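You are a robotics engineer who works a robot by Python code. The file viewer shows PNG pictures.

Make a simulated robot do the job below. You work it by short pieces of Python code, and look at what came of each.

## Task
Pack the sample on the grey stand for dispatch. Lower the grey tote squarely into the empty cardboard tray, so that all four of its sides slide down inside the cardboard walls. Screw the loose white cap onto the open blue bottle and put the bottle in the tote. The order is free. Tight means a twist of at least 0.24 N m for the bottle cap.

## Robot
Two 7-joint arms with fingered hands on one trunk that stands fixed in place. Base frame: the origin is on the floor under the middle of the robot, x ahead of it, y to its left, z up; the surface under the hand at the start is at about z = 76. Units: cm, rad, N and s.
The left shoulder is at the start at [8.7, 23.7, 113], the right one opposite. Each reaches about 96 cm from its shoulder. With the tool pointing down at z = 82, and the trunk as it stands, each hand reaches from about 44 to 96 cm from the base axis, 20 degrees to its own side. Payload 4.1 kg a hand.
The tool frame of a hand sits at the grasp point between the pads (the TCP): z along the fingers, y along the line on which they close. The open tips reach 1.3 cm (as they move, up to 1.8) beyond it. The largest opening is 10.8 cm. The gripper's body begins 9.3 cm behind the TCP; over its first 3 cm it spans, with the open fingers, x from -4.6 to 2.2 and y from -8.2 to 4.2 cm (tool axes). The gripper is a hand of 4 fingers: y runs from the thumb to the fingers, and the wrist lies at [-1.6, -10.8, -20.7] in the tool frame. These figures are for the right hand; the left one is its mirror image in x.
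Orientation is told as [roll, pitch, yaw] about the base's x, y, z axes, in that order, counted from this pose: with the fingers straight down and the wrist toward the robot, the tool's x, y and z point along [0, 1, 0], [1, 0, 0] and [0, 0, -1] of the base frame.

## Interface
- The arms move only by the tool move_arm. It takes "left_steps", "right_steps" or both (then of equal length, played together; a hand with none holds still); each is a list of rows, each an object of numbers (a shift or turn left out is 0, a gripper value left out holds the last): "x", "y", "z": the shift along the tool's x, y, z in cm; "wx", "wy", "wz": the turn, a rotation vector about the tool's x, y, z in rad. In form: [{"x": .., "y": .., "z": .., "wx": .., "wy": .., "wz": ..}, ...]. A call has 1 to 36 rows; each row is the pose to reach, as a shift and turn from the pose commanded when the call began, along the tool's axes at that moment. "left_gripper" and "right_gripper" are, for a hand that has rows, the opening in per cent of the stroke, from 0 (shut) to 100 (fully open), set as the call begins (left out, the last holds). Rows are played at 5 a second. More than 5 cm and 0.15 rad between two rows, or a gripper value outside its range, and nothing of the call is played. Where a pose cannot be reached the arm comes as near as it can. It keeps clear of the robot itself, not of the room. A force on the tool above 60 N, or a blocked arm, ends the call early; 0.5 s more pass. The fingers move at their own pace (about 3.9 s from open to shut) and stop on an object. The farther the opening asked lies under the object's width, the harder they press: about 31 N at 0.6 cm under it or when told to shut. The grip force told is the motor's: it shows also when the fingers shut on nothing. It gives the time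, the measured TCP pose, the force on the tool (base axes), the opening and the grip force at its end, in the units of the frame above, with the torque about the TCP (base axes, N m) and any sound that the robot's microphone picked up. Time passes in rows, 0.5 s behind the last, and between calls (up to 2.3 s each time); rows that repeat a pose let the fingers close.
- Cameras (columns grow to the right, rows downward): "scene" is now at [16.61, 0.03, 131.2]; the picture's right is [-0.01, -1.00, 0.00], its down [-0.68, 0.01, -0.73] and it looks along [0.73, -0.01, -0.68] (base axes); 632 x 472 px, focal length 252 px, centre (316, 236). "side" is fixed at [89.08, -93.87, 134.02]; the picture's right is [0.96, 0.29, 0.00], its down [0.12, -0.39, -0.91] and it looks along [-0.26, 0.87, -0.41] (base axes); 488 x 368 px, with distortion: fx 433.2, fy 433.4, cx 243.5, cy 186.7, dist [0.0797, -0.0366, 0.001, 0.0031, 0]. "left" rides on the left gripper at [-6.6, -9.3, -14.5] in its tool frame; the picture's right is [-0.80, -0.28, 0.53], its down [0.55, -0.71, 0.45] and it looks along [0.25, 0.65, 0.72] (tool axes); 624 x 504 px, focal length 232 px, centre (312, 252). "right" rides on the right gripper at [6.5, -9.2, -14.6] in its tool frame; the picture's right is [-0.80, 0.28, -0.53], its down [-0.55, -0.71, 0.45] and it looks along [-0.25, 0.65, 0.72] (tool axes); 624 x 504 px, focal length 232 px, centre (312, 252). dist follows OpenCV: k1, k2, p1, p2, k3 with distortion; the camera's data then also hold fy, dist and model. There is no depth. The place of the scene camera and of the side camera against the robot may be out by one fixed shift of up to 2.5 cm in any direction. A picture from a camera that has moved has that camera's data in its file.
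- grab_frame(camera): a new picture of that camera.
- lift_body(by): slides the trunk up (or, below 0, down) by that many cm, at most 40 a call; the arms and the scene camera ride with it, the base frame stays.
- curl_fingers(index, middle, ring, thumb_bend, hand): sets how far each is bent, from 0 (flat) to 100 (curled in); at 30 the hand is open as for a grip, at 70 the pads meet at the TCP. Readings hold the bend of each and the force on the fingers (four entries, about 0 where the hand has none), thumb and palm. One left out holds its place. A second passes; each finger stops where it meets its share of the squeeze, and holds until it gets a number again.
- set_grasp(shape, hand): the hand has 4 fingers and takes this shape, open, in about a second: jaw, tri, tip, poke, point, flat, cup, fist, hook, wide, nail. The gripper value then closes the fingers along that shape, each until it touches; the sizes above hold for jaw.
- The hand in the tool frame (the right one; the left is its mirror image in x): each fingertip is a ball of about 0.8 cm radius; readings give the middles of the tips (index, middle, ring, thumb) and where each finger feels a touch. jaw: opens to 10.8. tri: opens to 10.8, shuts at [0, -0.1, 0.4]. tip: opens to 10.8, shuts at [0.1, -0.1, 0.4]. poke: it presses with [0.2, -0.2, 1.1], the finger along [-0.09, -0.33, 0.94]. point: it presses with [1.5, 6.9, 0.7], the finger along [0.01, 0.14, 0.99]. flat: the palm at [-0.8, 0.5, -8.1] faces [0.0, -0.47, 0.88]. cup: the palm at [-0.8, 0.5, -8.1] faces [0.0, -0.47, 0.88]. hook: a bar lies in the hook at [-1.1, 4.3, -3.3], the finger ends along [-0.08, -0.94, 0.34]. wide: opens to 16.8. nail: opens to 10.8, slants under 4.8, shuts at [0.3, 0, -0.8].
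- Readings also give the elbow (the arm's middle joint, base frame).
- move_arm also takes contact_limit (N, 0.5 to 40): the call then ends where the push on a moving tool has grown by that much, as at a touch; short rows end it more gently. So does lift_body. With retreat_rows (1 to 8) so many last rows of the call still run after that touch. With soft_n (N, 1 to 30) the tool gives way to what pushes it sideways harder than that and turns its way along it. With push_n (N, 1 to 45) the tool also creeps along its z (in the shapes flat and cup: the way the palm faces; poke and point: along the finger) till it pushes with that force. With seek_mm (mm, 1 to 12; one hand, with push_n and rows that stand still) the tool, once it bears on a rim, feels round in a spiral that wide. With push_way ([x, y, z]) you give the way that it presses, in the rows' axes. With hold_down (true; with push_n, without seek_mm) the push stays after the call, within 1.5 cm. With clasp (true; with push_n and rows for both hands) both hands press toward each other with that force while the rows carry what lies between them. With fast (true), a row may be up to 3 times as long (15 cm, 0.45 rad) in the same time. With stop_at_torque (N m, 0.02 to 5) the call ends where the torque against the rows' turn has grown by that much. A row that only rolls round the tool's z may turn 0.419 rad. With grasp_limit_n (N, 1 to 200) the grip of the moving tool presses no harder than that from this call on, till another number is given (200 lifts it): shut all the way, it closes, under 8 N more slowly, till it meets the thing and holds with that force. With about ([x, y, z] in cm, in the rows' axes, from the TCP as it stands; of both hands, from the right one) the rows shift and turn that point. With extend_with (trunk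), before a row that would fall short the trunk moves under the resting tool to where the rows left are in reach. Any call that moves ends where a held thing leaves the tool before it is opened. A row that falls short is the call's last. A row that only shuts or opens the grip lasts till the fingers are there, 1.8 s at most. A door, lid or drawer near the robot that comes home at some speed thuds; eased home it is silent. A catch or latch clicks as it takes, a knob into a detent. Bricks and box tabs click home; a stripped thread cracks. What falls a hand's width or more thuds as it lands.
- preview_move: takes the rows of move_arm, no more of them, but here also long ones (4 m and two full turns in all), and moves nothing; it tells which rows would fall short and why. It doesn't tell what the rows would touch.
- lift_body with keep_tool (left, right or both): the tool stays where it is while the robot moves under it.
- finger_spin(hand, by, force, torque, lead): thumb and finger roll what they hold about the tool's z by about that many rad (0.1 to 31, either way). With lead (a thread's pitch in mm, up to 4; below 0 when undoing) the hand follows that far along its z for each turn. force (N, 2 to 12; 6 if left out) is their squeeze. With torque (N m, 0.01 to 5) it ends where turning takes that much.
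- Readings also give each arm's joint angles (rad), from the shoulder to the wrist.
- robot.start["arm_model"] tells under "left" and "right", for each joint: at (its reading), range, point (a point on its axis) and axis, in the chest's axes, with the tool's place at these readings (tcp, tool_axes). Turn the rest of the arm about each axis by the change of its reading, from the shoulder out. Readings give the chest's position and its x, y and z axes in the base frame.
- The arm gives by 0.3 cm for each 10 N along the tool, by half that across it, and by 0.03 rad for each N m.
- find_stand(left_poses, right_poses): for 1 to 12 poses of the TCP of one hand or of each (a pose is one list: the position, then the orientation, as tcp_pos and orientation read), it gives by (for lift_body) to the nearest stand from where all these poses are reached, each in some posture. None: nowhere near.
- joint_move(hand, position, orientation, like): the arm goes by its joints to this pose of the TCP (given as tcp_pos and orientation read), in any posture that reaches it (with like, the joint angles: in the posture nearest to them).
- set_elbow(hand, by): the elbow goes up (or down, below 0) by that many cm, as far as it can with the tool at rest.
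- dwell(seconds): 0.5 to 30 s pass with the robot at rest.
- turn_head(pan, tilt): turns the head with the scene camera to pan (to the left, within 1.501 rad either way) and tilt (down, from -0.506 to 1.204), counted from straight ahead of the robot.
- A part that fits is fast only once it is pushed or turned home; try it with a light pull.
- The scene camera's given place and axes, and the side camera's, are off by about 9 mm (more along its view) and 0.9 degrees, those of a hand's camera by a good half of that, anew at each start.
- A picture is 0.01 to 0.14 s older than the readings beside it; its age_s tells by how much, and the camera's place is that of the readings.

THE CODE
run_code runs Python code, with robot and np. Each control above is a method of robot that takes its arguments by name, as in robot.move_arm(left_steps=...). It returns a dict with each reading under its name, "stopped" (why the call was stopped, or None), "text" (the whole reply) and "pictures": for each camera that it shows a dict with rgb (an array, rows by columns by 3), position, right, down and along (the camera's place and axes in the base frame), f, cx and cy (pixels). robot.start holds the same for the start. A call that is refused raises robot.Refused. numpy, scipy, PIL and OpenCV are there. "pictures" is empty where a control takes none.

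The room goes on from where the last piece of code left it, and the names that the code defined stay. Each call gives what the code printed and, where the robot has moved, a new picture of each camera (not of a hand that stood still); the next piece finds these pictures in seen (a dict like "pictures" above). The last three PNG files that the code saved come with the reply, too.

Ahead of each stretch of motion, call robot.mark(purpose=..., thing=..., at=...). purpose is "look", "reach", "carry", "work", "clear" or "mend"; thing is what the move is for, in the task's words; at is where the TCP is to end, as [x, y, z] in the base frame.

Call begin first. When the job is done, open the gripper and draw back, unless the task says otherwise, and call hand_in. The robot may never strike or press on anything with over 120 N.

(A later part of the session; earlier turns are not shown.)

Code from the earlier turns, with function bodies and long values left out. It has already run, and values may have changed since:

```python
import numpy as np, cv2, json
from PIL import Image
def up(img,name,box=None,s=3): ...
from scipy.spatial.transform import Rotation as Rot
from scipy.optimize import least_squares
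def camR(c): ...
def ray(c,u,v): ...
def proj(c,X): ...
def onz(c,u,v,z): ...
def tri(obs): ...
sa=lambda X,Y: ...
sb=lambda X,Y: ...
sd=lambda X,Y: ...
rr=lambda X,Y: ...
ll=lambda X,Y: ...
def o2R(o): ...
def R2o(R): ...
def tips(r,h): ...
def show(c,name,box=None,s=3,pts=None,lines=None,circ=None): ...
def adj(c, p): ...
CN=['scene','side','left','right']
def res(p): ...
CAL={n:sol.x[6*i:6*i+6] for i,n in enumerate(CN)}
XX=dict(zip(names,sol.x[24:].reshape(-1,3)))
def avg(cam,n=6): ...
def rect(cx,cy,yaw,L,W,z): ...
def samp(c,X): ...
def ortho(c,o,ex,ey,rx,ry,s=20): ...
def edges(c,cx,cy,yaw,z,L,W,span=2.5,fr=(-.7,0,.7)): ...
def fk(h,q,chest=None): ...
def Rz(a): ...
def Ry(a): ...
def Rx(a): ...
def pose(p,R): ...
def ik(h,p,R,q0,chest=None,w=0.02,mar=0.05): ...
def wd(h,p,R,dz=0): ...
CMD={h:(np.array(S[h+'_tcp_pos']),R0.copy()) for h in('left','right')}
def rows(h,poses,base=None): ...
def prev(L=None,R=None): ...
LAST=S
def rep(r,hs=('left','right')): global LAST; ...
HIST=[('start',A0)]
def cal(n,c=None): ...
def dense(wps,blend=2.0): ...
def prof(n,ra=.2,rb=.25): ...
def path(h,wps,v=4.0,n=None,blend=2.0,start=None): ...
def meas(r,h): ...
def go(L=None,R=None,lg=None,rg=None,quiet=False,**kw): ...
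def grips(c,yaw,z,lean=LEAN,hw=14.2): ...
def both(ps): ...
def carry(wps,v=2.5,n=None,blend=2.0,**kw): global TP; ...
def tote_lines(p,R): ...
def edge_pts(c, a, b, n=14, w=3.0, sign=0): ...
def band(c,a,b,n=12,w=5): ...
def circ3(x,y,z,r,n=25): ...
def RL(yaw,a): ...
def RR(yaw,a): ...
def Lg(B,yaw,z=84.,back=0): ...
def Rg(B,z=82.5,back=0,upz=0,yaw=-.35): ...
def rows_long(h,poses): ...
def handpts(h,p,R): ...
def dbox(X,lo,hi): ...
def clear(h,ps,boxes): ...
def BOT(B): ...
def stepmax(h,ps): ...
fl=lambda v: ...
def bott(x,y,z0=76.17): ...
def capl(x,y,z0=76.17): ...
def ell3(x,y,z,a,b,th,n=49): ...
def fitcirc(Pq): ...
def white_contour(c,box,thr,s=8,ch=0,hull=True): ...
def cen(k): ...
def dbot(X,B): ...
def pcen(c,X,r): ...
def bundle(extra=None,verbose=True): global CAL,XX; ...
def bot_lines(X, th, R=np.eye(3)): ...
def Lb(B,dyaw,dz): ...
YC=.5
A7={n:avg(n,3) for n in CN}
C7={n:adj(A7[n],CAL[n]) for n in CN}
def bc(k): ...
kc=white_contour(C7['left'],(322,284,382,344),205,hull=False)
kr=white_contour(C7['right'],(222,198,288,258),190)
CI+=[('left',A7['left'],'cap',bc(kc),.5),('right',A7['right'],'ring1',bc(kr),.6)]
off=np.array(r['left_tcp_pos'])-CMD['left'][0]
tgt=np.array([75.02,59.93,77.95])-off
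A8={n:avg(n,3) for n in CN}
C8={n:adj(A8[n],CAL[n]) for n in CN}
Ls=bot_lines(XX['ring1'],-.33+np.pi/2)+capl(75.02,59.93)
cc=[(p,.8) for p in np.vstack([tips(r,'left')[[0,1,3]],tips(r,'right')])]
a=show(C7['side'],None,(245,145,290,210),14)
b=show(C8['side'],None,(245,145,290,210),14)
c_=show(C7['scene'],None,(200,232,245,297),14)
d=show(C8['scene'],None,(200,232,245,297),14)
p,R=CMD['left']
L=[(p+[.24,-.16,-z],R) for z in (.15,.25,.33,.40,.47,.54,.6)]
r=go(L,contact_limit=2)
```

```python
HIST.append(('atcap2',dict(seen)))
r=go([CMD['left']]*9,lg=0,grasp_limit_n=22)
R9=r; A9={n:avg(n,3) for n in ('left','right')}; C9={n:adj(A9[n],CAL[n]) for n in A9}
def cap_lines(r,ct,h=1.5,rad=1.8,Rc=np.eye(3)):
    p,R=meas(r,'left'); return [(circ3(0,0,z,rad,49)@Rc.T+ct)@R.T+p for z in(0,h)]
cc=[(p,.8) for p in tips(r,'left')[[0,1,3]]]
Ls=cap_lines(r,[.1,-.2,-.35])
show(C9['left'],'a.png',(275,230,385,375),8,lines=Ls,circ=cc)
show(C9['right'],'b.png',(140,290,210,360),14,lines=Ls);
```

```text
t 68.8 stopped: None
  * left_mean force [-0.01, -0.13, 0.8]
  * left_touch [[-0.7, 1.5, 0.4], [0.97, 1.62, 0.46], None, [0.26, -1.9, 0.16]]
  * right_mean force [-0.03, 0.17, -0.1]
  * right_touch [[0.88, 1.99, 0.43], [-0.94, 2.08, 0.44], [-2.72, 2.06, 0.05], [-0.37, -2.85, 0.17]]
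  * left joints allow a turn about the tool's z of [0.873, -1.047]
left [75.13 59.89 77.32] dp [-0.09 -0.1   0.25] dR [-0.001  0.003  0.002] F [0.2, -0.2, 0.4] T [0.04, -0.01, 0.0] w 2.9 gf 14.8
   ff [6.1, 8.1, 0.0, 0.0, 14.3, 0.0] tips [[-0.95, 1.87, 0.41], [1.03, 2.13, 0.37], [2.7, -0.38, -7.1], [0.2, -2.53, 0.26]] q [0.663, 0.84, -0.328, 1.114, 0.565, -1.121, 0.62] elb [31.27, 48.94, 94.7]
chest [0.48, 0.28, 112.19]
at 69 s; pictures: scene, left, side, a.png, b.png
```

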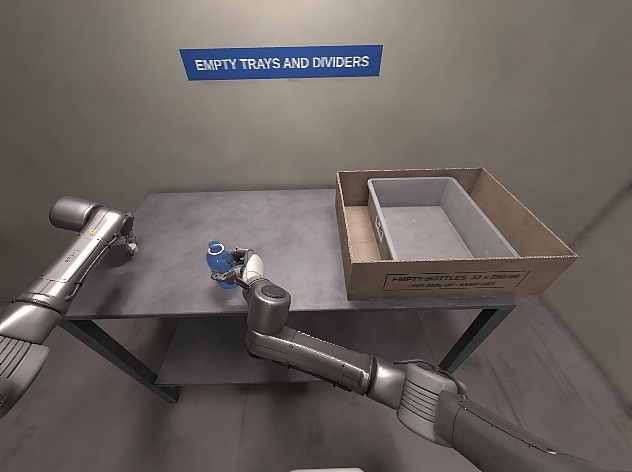

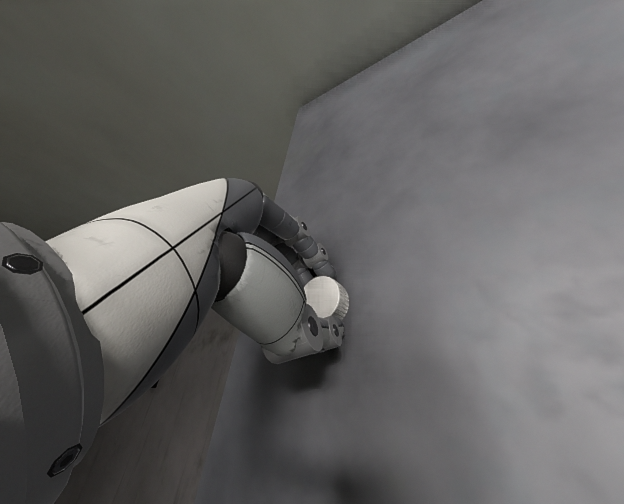

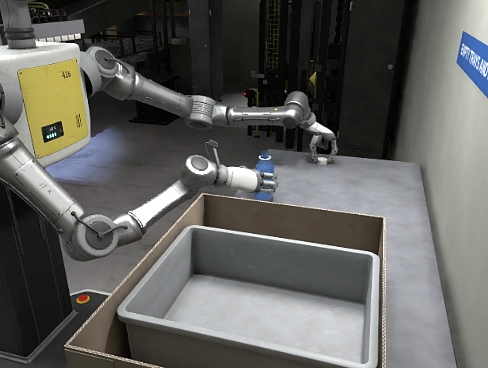

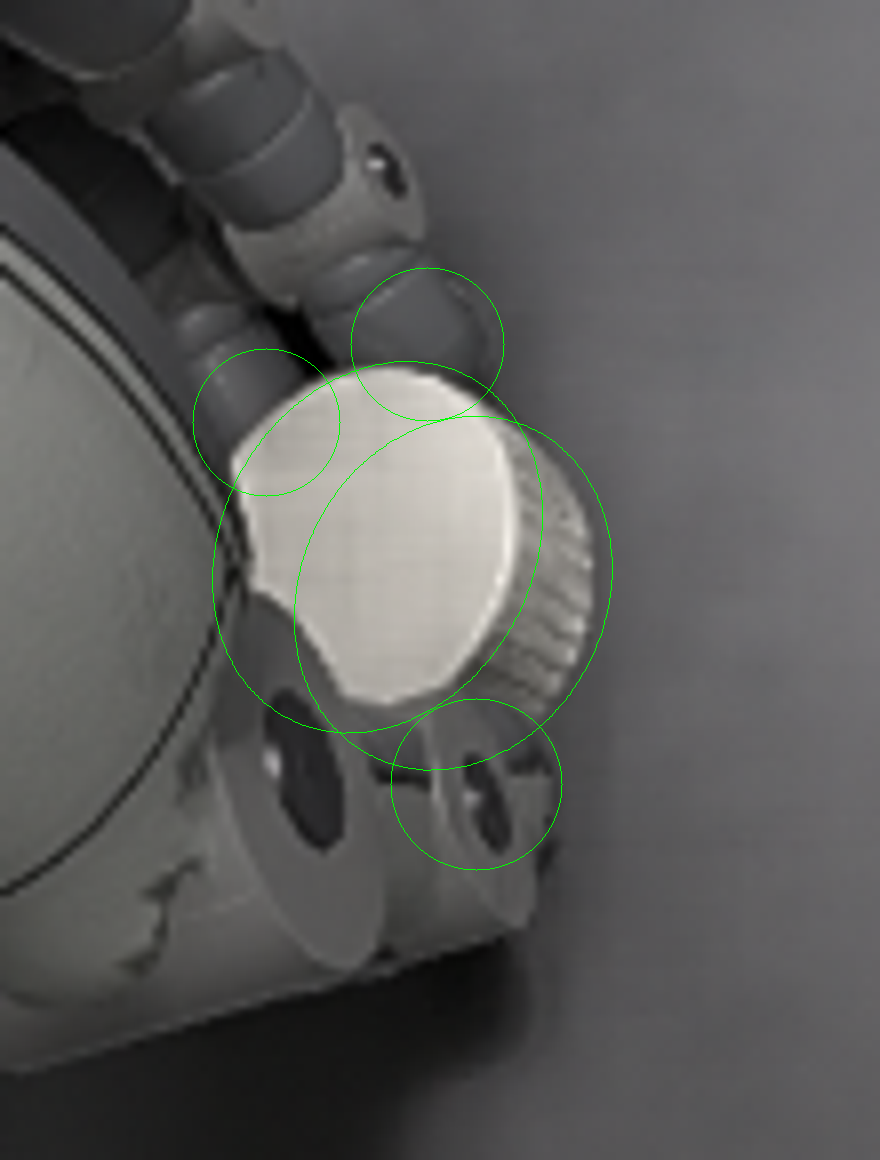

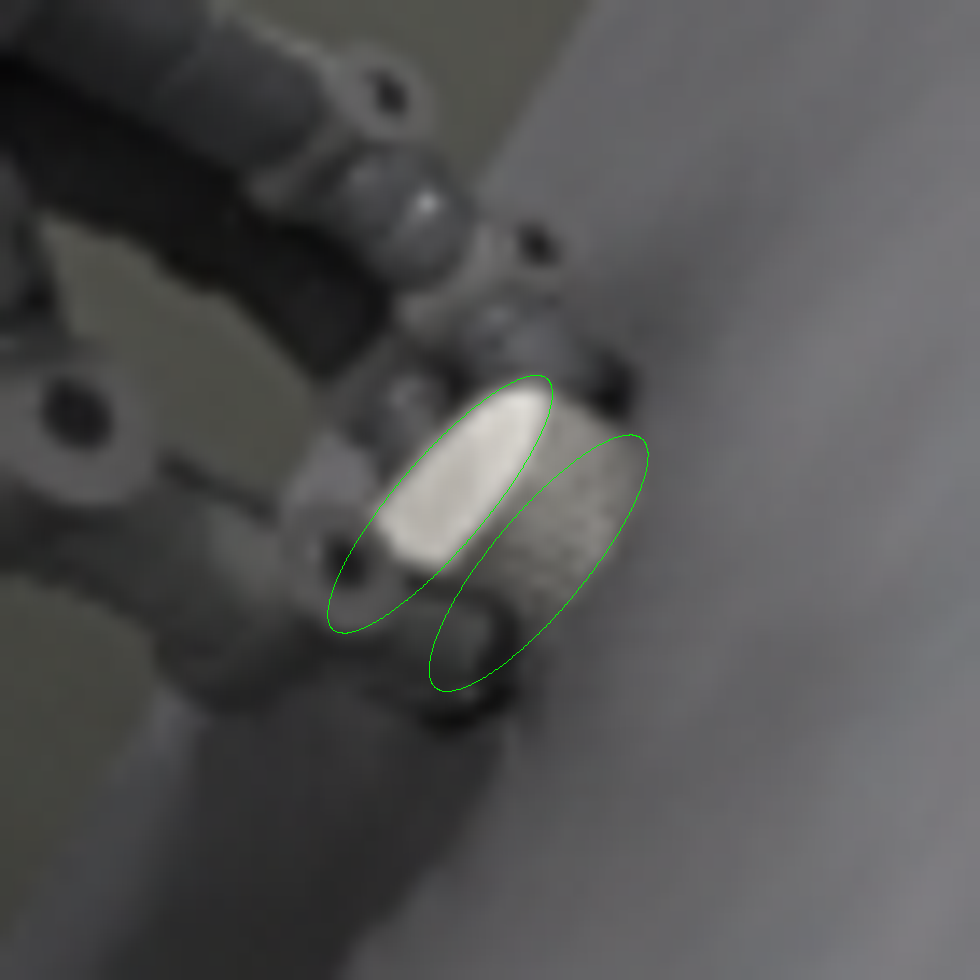

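```python
kr=white_contour(C8['right'],(220,200,288,262),190)
XX['ring2']=np.array([61.45,26.15,89.25])
CI+=[('right',A8['right'],'ring2',bc(kr),.5),('scene',A8['scene'],'ring2',np.array([200+(640-472.5)/10.5,232+(864-682.5)/10.5]),.5),('side',A8['side'],'ring2',np.array([245+(684-472.5)/10.5,145+128/10.5]),.5),
     ('scene',A7['scene'],'ring1',np.array([200+176/10.5,232+(848-682.5)/10.5]),.5),('side',A7['side'],'ring1',np.array([245+227.5/10.5,145+130/10.5]),.5)]
ex=lambda X,cp:[(X['ring2'][2]-X['ring1'][2])/.03,(X['ring'][2]-X['ring1'][2])/.05]
bundle(ex)
N=np.array([*XX['ring2'][:2],0])
for y0 in (1.0,1.4,1.8,2.2):
    L=path('left',[(CMD['left'][0]+[0,0,7],CMD['left'][1]),(N+[1,3,97],RL(y0,0)),(N+[0,0,93.3],RL(y0,0))],n=18)
    L+=[(N+[0,0,91.3],RL(y,0)) for y in np.arange(y0,-3.3,-.4)]
    print(y0,prev(L)['text'].split('\n')[0])
```

```text
cost 21.39139241926767
[[-1.771 -1.926 -0.711  0.006 -0.004  0.018]
 [ 1.18  -0.898  0.292 -0.003  0.001  0.001]
 [-0.915  0.347  0.279  0.005 -0.001  0.001]
 [ 0.065  0.332  0.813 -0.003 -0.002 -0.001]]
cap [74.99 60.05 77.49]
ring [60.64 61.31 89.1 ]
ring1 [61.9  26.06 89.1 ]
ring2 [61.44 26.14 89.11]
tabFL [108.73  69.38  76.1 ]
tabNL [52.2  69.78 76.1 ]
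toteFL [100.11  29.19  87.78]
toteFR [95.16 -0.45 87.79]
toteNL [60.73 35.25 87.79]
toteNR [56.07  6.3  87.78]
trayFL [95.58 -6.46 90.96]
trayNL [54.21 -6.47 90.93]
trayNLb [54.23 -6.51 76.12]
trayNR [ 54.15 -56.7   90.94]
[-0.6 -0.   0.1 -0.5  0.2 -0.5  0.4 -1.  -0.7  0.3 -0.2  0.5  0.7  0.4 -0.   0.2  0.1 -0.3 -0.3 -0.2  0.7  0.  -0.3 -0.3  0.2 -0.3  0.  -0.5 -0.1  0.  -1.   0.8 -0.1  0.3  0.2  0.1 -0.4 -0.2  0.1
 -0.1 -0.4  0.2 -0.1  0. ]
1.0 left hand would fall short: row 29 (row 29: joint 3, 7 at its end (1 is at the shoulder); short by 0.2 cm and 0.768 rad; another posture of the arm reaches the last pose; with extend_with the robot looks for a place from which the rows are in reach)
1.4 left hand would fall short: row 30 (row 30: joint 3, 7 at its end (1 is at the shoulder); short by 0.2 cm and 0.768 rad; another posture of the arm reaches the last pose; with extend_with the robot looks for a place from which the rows are in reach)
1.8 left hand would fall short: row 31 (row 31: joint 3, 7 at its end (1 is at the shoulder); short by 0.2 cm and 0.768 rad; another posture of the arm reaches the last pose; with extend_with the robot looks for a place from which the rows are in reach)
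2.2 left hand would fall short: row 32 (row 32: joint 3, 7 at its end (1 is at the shoulder); short by 0.2 cm and 0.768 rad; another posture of the arm reaches the last pose; with extend_with the robot looks for a place from which the rows are in reach)
at 69 s; pictures: scene, side
```

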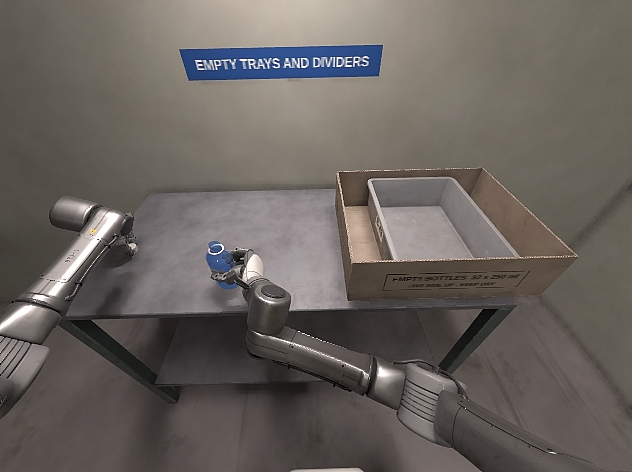

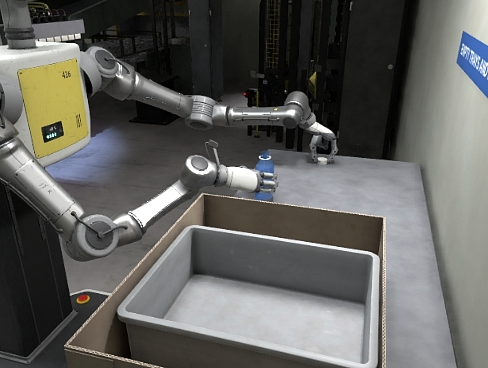

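```python
def rows(h,poses,base=None):
    p0,Ra=base or CMD[h]; out=[]; wp=np.zeros(3)
    for p,R in poses:
        d=Ra.T@(np.array(p)-p0); w=Rot.from_matrix(Ra.T@R).as_rotvec(); a=np.linalg.norm(w)
        if a>1e-6:
            w=min([w/a*(a+k*2*np.pi) for k in(-1,0,1)],key=lambda v:np.linalg.norm(v-wp))
        wp=w
        out.append(dict(zip(['x','y','z','wx','wy','wz'],map(float,np.r_[d,w]))))
    return out
for ys in (np.arange(.5,2.5,.3),np.arange(.5,-3.5,-.4)):
    q=np.array(LAST['left_joint angles'])
    for y in ys:
        q,e=ik('left',N+[0,0,91.3],RL(y,0),q,mar=.1); pts=fk('left',q)[2]; print(round(y,1),np.round(q,2),round(e,2),np.round(pts[3],1),np.round(pts[5],1))
y0=1.5
L=path('left',[(CMD['left'][0]+[0,0,7],CMD['left'][1]),(N+[1,3,97],RL(y0,0)),(N+[0,0,93.3],RL(y0,0))],n=18)
L+=[(N+[0,0,91.3],RL(y,0)) for y in np.arange(y0,-4.3,-.4)]
print(y0,prev(L)['text'].split('\n')[0])
```

```text
0.5 [ 0.83  0.92 -0.76  2.19  0.65 -1.91  1.55] 0.0 [34.1 49.3 99.8] [ 51.2  22.4 112. ]
0.8 [ 1.11  1.03 -1.11  2.17  0.87 -1.91  2.04] 0.0 [ 36.8  49.6 108.7] [ 52.7  19.5 112. ]
1.1 [ 1.35  1.03 -1.37  2.11  1.1  -1.91  2.42] 0.0 [ 39.1  47.5 114.9] [ 55.1  17.2 112. ]
1.4 [ 1.5   0.99 -1.51  2.01  1.34 -1.91  2.71] 0.0 [ 40.8  44.8 118.6] [ 58.   15.7 112. ]
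1.7 [ 1.58  0.93 -1.58  1.88  1.55 -1.91  2.9 ] 0.62 [ 41.9  42.4 120.5] [ 61.7  15.5 112.1]
2.0 [ 2.14  0.59 -2.45  1.71  2.2  -1.3   2.9 ] 0.0 [ 41.6  26.1 135.3] [ 64.5  15.6 112. ]
2.3 [ 2.09  0.55 -2.47  1.49  2.45 -1.43  2.9 ] 1.43 [ 42.9  25.2 133.2] [ 68.7  17.7 112.1]
0.5 [ 0.83  0.92 -0.76  2.19  0.65 -1.91  1.55] 0.0 [34.1 49.3 99.8] [ 51.2  22.4 112. ]
0.1 [ 0.77  1.03 -0.71  2.22  0.74 -1.6   1.2 ] 0.0 [ 31.1  52.6 101. ] [ 50.5  26.7 112. ]
-0.3 [ 0.73  1.11 -0.64  2.19  0.93 -1.33  0.79] 0.0 [ 28.8  54.6 102.3] [ 51.6  30.9 112. ]
-0.7 [ 0.73  1.14 -0.58  2.1   1.24 -1.2   0.28] 0.0 [ 28.4  55.2 103.2] [ 54.2  34.3 112. ]
-1.1 [ 0.77  1.1  -0.52  1.96  1.55 -1.26 -0.25] 0.0 [ 29.8  54.3 103.3] [ 58.   36.5 112. ]
-1.5 [ 0.84  1.02 -0.51  1.78  1.77 -1.45 -0.7 ] 0.0 [ 32.7  52.1 103.2] [ 62.3  37.  112. ]
-1.9 [ 0.95  0.96 -0.56  1.61  1.91 -1.67 -1.08] 0.0 [ 35.9  49.5 104.3] [ 66.5  35.9 112. ]
-2.3 [ 1.07  0.9  -0.69  1.47  1.99 -1.87 -1.43] 0.0 [ 38.8  46.7 106.4] [ 69.9  33.1 112. ]
-2.7 [ 1.29  0.91 -1.05  1.38  2.13 -1.91 -1.85] 0.0 [ 41.2  44.6 112.4] [ 71.9  29.3 112. ]
-3.1 [ 1.5   0.88 -1.41  1.37  2.19 -1.91 -2.26] 0.0 [ 42.9  41.5 117.9] [ 72.3  25.  112. ]
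1.5 every row is in reach
at 69 s; pictures: scene, side
```

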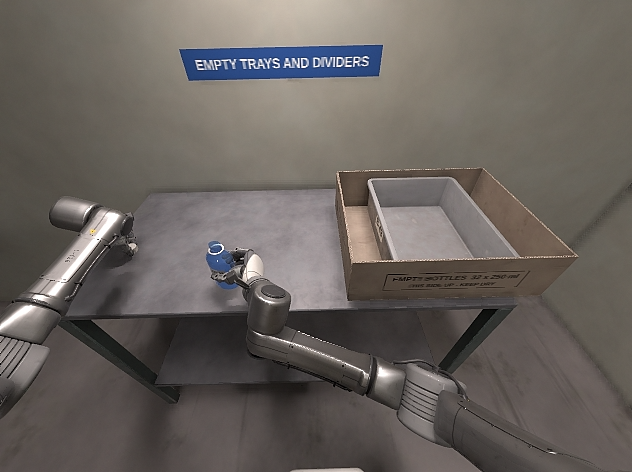

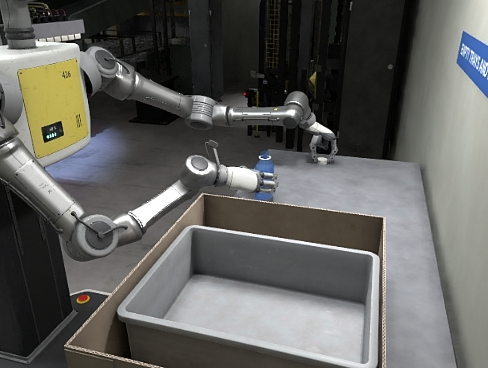

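```python
Y0=1.4; CT=np.array([.17,-.12,0])
Rg0=RL(Y0,0); tgt=N+[0,0,92.9]-Rg0@CT
L=path('left',[(CMD['left'][0]+[0,0,7],CMD['left'][1]),(N+[1.5,4,97],RL(Y0-.1,0)),(tgt,Rg0)],v=3.0,blend=1.8)
pv=prev(L);print(len(L),pv['text'])
if 'every row' in pv['text']:
    robot.mark(purpose='carry',thing='white cap',at=fl(N+[0,0,91.2]))
    r=go(L)
    R10=r; A10={n:avg(n,3) for n in CN}; C10={n:adj(A10[n],CAL[n]) for n in CN}
    def neck_lines(X): return [circ3(*X,1.85,49),ell3(X[0],X[1],X[2]+1.65,1.6,1.15,-.33+np.pi/2)]
    Ls=cap_lines(r,CT+[0,0,-.2])+neck_lines(XX['ring2'])
    show(C10['left'],'a.png',(285,250,395,365),10,lines=Ls)
    show(C10['right'],'b.png',(160,140,300,270),9,lines=Ls);
```

```text
20 every row is in reach
left fingertips at the last pose, as now bent (base frame): [[62.8, 27.8, 92.7], [60.9, 28.4, 92.7], [58.8, 26.2, 100.2], [60.9, 23.7, 92.8]]
t 73.3 stopped: None
  * left_touch [[-0.71, 1.43, 0.4], [0.77, 1.67, 0.5], None, [0.18, -2.01, 0.35]]
  * right_touch [[0.78, 2.05, 0.4], [-1.04, 2.1, 0.47], [-2.57, 2.02, 0.1], [-0.33, -2.81, 0.13]]
  * left joints allow a turn about the tool's z of [5.411, -0.349]
left [61.48 26.17 93.24] dp [-0.15 -0.06  0.34] dR [ 0.004 -0.001  0.004] F [-0.1, -0.3, 0.1] T [0.0, 0.01, 0.03] w 2.89 gf 15.1
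   ff [6.8, 8.5, 0.0, 0.0, 14.4, 0.0] tips [[-0.93, 1.92, 0.38], [0.9, 2.1, 0.41], [2.7, -0.38, -7.1], [0.2, -2.53, 0.26]] q [1.511, 0.997, -1.471, 2.03, 1.361, -1.95, 2.707] elb [40.3, 44.74, 119.43]
chest [0.42, 0.24, 112.25]
at 73 s; pictures: scene, left, side, a.png, b.png
```

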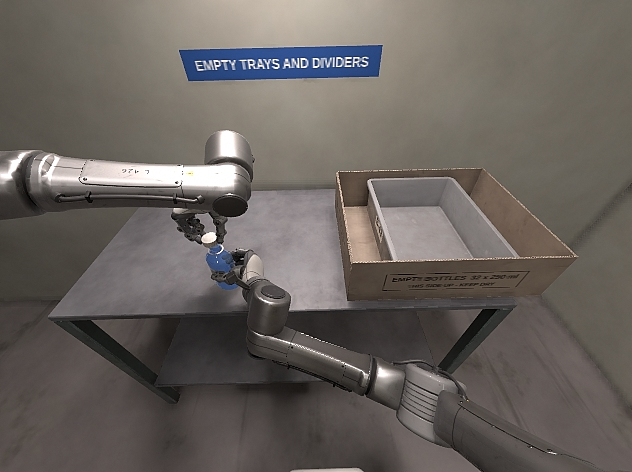

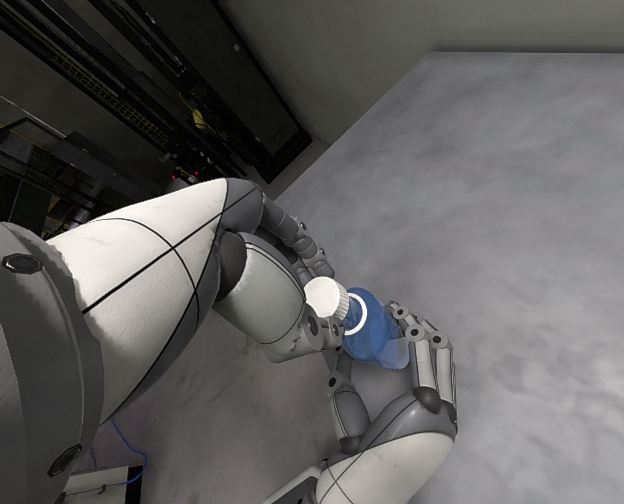

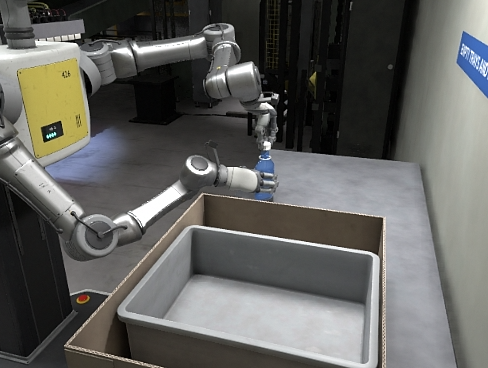

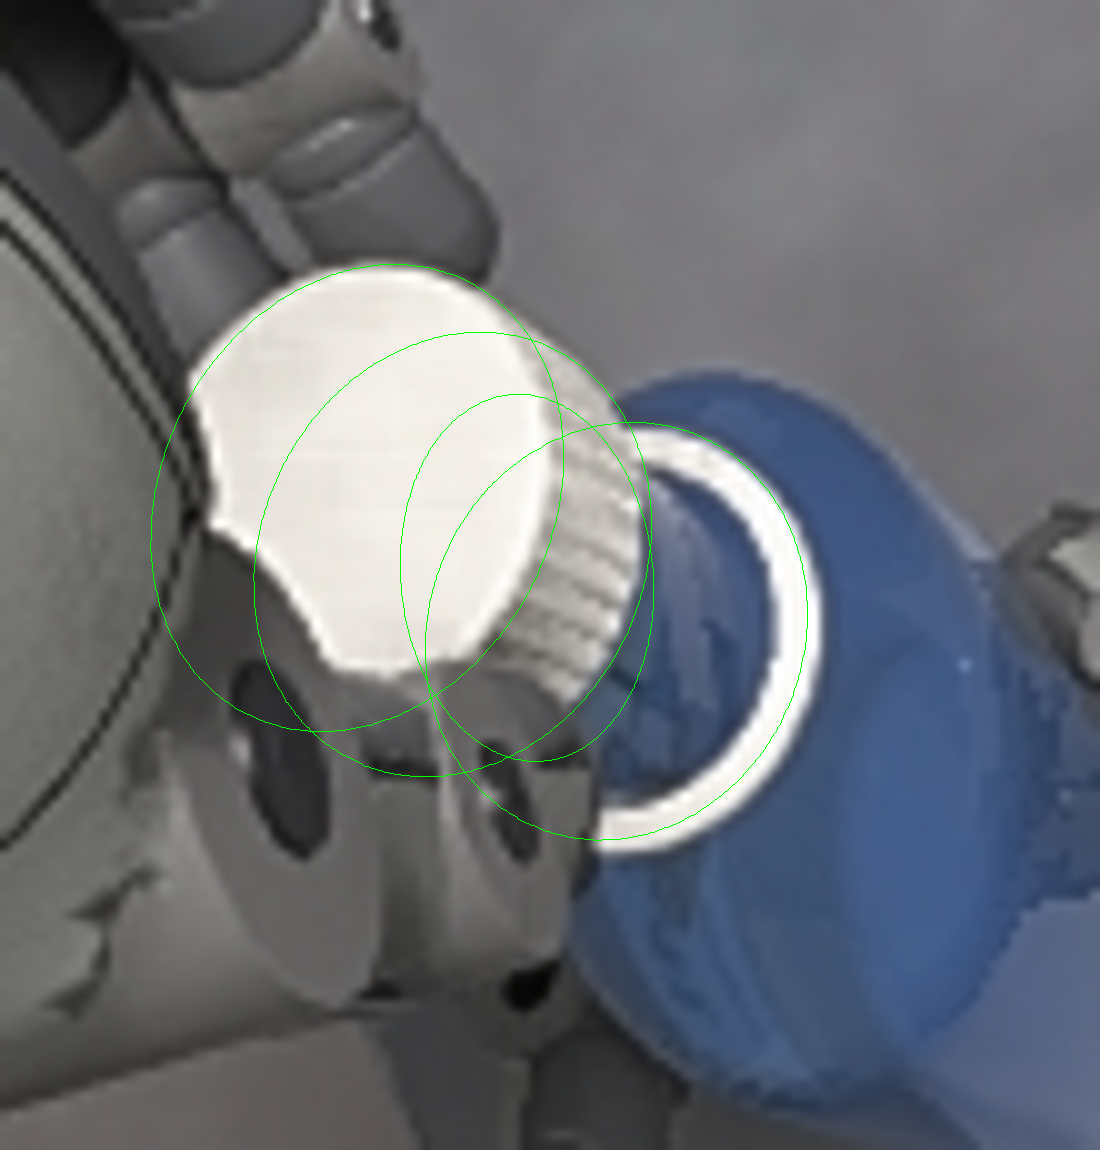

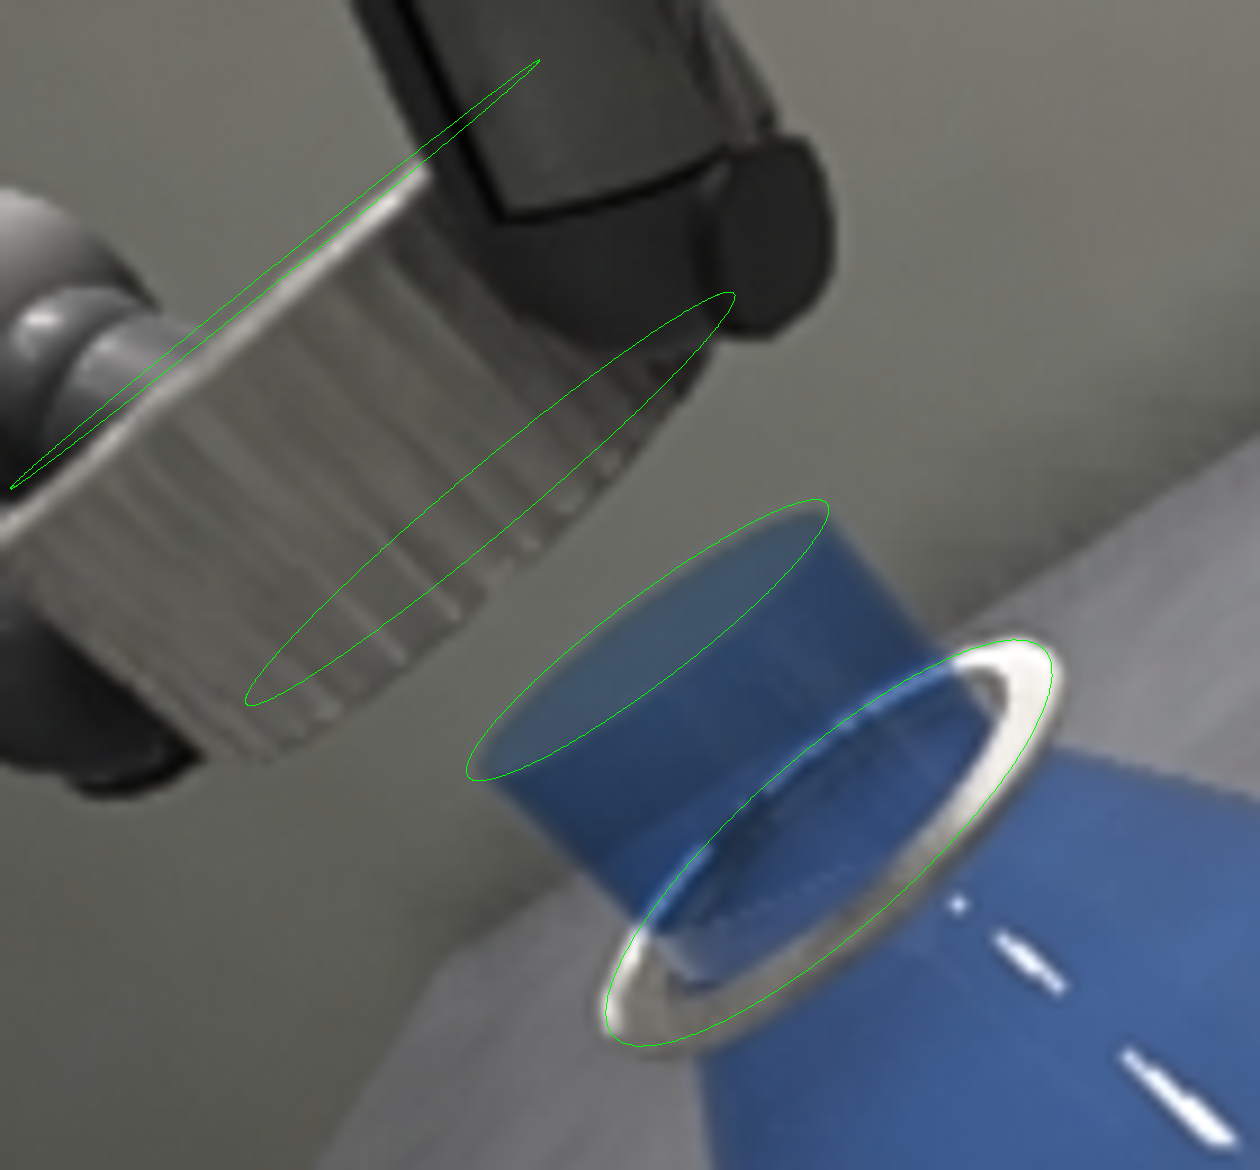

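```python
def px(P,o,s): return np.array(P)/s+o
def sdist(c,X,Pq):
    q=proj(c,X).astype(np.float32); h=cv2.convexHull(q)[:,0,:].astype(float); idx=cv2.convexHull(q,returnPoints=False)[:,0]; h=proj(c,X)[idx]
    e=np.roll(h,-1,0)-h; n=np.c_[e[:,1],-e[:,0]]; n/=np.linalg.norm(n,axis=1)[:,None]
    if ((h.mean(0)-h)*n).sum()>0:n=-n
    return np.max(((Pq[:,None,:]-h[None])*n[None]).sum(2),1)
def C3d(X,tx,ty,r,dz=0,n=121): return circ3(0,0,dz,r,n)[:-1]@Rot.from_rotvec([tx,ty,0]).as_matrix().T+X
def torus(X,tx,ty,Rr,rt): return np.vstack([C3d(X,tx,ty,Rr+rt*np.cos(a),rt*np.sin(a),91) for a in np.linspace(-1.57,1.57,9)])
lt=px([(192,378),(250,312),(320,272),(390,262),(460,283),(515,335),(548,410),(552,490),(530,570),(490,632)],(285,250),10)
lb=px([(590,378),(625,430),(643,500),(640,570),(615,645),(580,698)],(285,250),10)
lr=px([(640,425),(700,437),(760,480),(805,550),(822,630),(805,720),(760,790),(690,840),(610,853)],(285,250),10)
rb=px([(255,762),(330,730),(410,675),(490,603),(560,535),(630,460),(690,385),(712,350),(45,612),(200,742)],(160,140),9)
rt_=px([(0,548),(170,402),(330,264),(428,182)],(160,140),9)
rr_=px([(602,1005),(620,1045),(680,1060),(780,1015),(880,940),(970,845),(1040,740),(1065,680),(1050,642),(1015,635),(960,655),(635,930)],(160,140),9)
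cl,cr=C10['left'],C10['right']
def fr(p): T=torus(p[:3],p[3],p[4],p[5],.17); return np.r_[sdist(cl,T,lr),sdist(cr,T,rr_),p[3:5]/.1]
s=least_squares(fr,[*XX['ring2'],0,0,1.7],diff_step=1e-5);print('ring',np.round(s.x,3),np.round(s.fun,1)); RG=s.x
def fc(p):
    T=C3d(p[:3],p[3],p[4],p[5],p[6]);B=C3d(p[:3],p[3],p[4],p[5])
    return np.r_[sdist(cl,T,lt),sdist(cl,B,lb),sdist(cr,np.vstack([T,B]),rb),sdist(cr,T,rt_),p[3:5]/.2]
s=least_squares(fc,[61.3,26.1,91.8,0,0,1.8,1.5]);print('cap bottom',np.round(s.x,3),np.round(s.fun,1)); CP=s.x
p,R=meas(R10,'left'); print('cap bottom in tool',R.T@(CP[:3]-p))
Ls=[C3d(CP[:3],*CP[3:6],CP[6]),C3d(CP[:3],*CP[3:6]),C3d(RG[:3],*RG[3:6])]
show(cr,'a.png',(130,130,300,270),8,lines=Ls)
a=show(C10['scene'],None,(192,220,232,262),18,lines=Ls);b=show(C10['side'],None,(245,128,285,170),18,lines=Ls);Image.fromarray(np.hstack([a,b])).save('b.png')
```

```text
ring [61.407 26.086 89.054 -0.032  0.049  1.736] [ 0.2  0.2 -0.2 -0.1  0.3  0.7  0.8  0.7 -0.   0.2 -0.5  0.2  0.4  0.4 -0.3 -1.2 -0.7 -0.3 -0.3 -0.6  0.4 -0.3  0.5]
cap bottom [61.15  26.199 91.81  -0.02  -0.04   1.906  1.499] [-0.6 -0.3 -0.2 -0.1 -0.   0.1  0.5  0.6  0.3 -0.3 -0.1 -0.   0.  -0.  -0.2 -0.4 -0.7  0.3  0.8  0.5  0.3 -0.  -0.5 -0.8  0.2  0.4  0.6 -0.2 -0.4  0.2 -0.1 -0.2]
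cap bottom in tool [ 0.32981631 -0.03185666  1.43005618]
at 73 s; pictures: a.png, b.png
```

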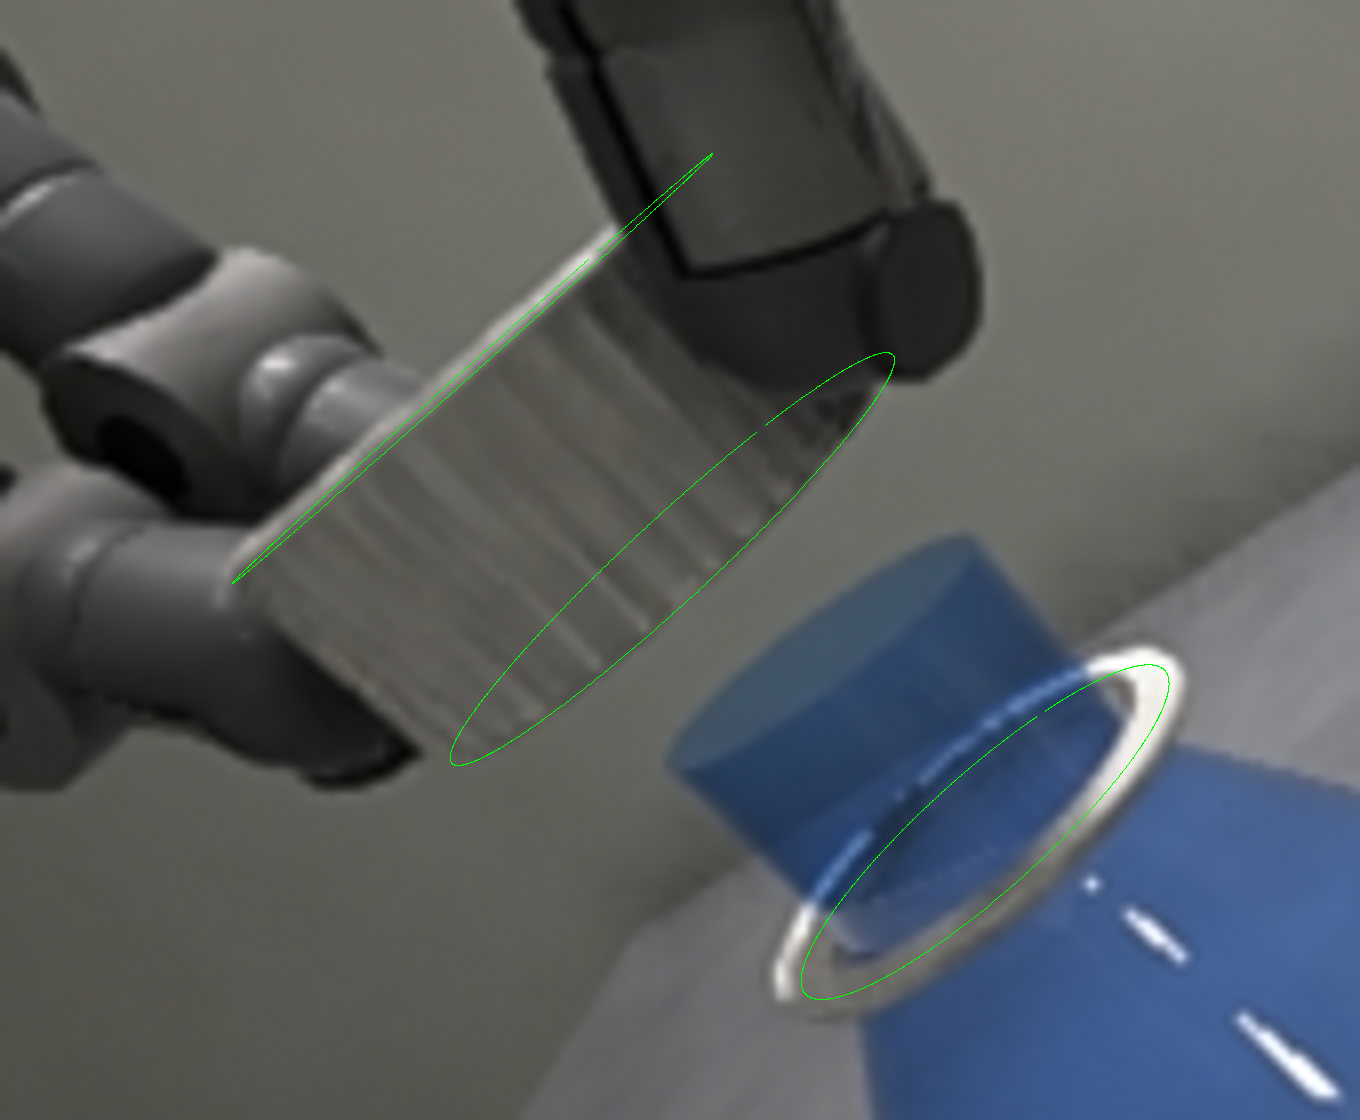

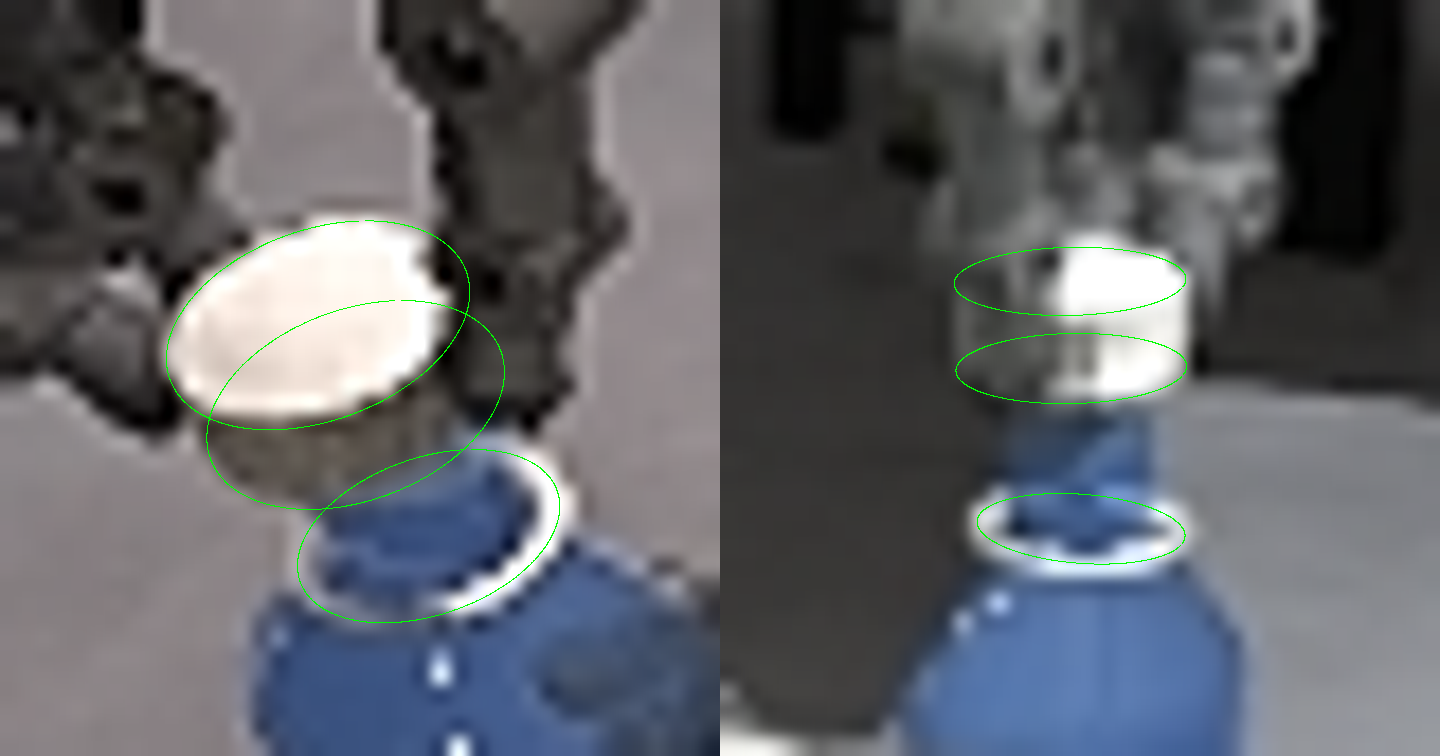

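```python
def upright(c,X,w=4,zr=(-4,6),s=100,grid=True):
    d=np.array(X)-c['position']; d[2]=0; d/=np.linalg.norm(d); ex=np.array([d[1],-d[0],0])
    im=ortho(c,X,ex,[0,0,-1],(-w,w),(-zr[1],-zr[0]),s)
    im=np.clip((im/255.)**.7*255,0,255).astype(np.uint8).copy()
    if grid:
        for x in np.arange(-w+1,w): 
            for y in range(0,im.shape[0],12): im[y:y+3,int((x+w)*s)]=(255,0,0) if x==0 else (0,255,0)
        for z in np.arange(1,zr[1]-zr[0]):
            for x in range(0,im.shape[1],12): im[int(z*s),x:x+3]=(0,255,0)
    return im,ex
im,exr=upright(cr,[61.42,26.1,89.0],4,(-5,6),120); Image.fromarray(im).save('a.png'); print(exr,cr['position'])
```

```text
[ 0.52220894 -0.85281758  0.        ] [49.96166883 19.0836777  93.15779461]
at 73 s; pictures: a.png
```

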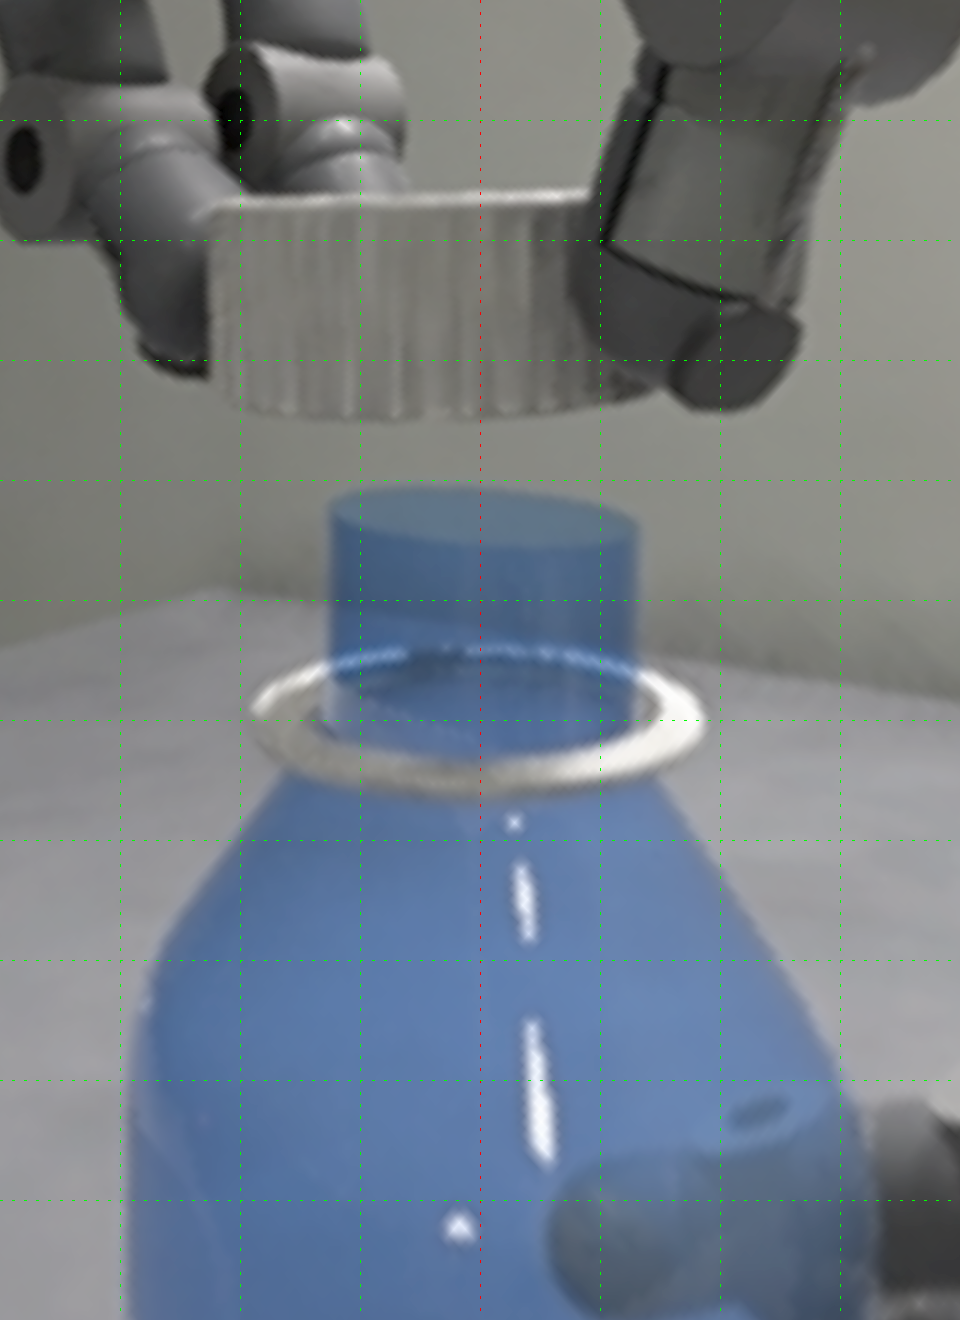

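```python
CT=np.array([.27,-.05,1.4])
p,R=CMD['left']; cb=p+R@CT
R1=Rot.from_rotvec([.024,.033,0]).as_matrix()@R; cb1=cb+[.28,-.16,-.9]
L=path('left',[(cb1-R1@CT,R1)],n=4)
r=go(L)
def look(tag=None):
    global CC
    CC={n:adj(avg(n,3),CAL[n]) for n in CN}
    im,_=upright(CC['right'],[61.42,26.1,89.0],4,(-3,5),120); Image.fromarray(im).save('a.png')
    a=show(CC['left'],None,(285,260,385,355),8)
    b=np.vstack([upright(CC['side'],[61.42,26.1,89.0],4,(-3,4.6),50)[0],upright(CC['scene'],[61.42,26.1,89.0],4,(-2,5.6),50)[0]])
    Image.fromarray(np.hstack([a,b[:760]])).save('b.png')
look()
```

```text
t 74.6 stopped: None
  * left_touch [[-0.82, 1.51, 0.37], [0.79, 1.63, 0.46], None, [0.18, -1.93, 0.25]]
  * right_touch [[0.86, 2.02, 0.36], [-0.99, 2.09, 0.39], [-2.6, 2.13, 0.05], [-0.41, -2.9, 0.15]]
  * left joints allow a turn about the tool's z of [5.411, -0.349]
left [61.9  25.93 92.19] dp [-0.06 -0.1   0.2 ] dR [-0.001 -0.002  0.004] F [0.4, 0.6, 0.1] T [0.01, -0.01, 0.0] w 2.85 gf 15.5
   ff [5.9, 8.8, 0.0, 0.0, 13.8, 0.0] tips [[-0.93, 1.92, 0.38], [0.9, 2.1, 0.41], [2.7, -0.38, -7.1], [0.2, -2.53, 0.26]] q [1.613, 0.97, -1.621, 1.991, 1.419, -1.862, 2.705] elb [41.33, 43.37, 121.62]
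chest [0.48, 0.08, 112.28]
at 75 s; pictures: scene, left, side, a.png, b.png
```

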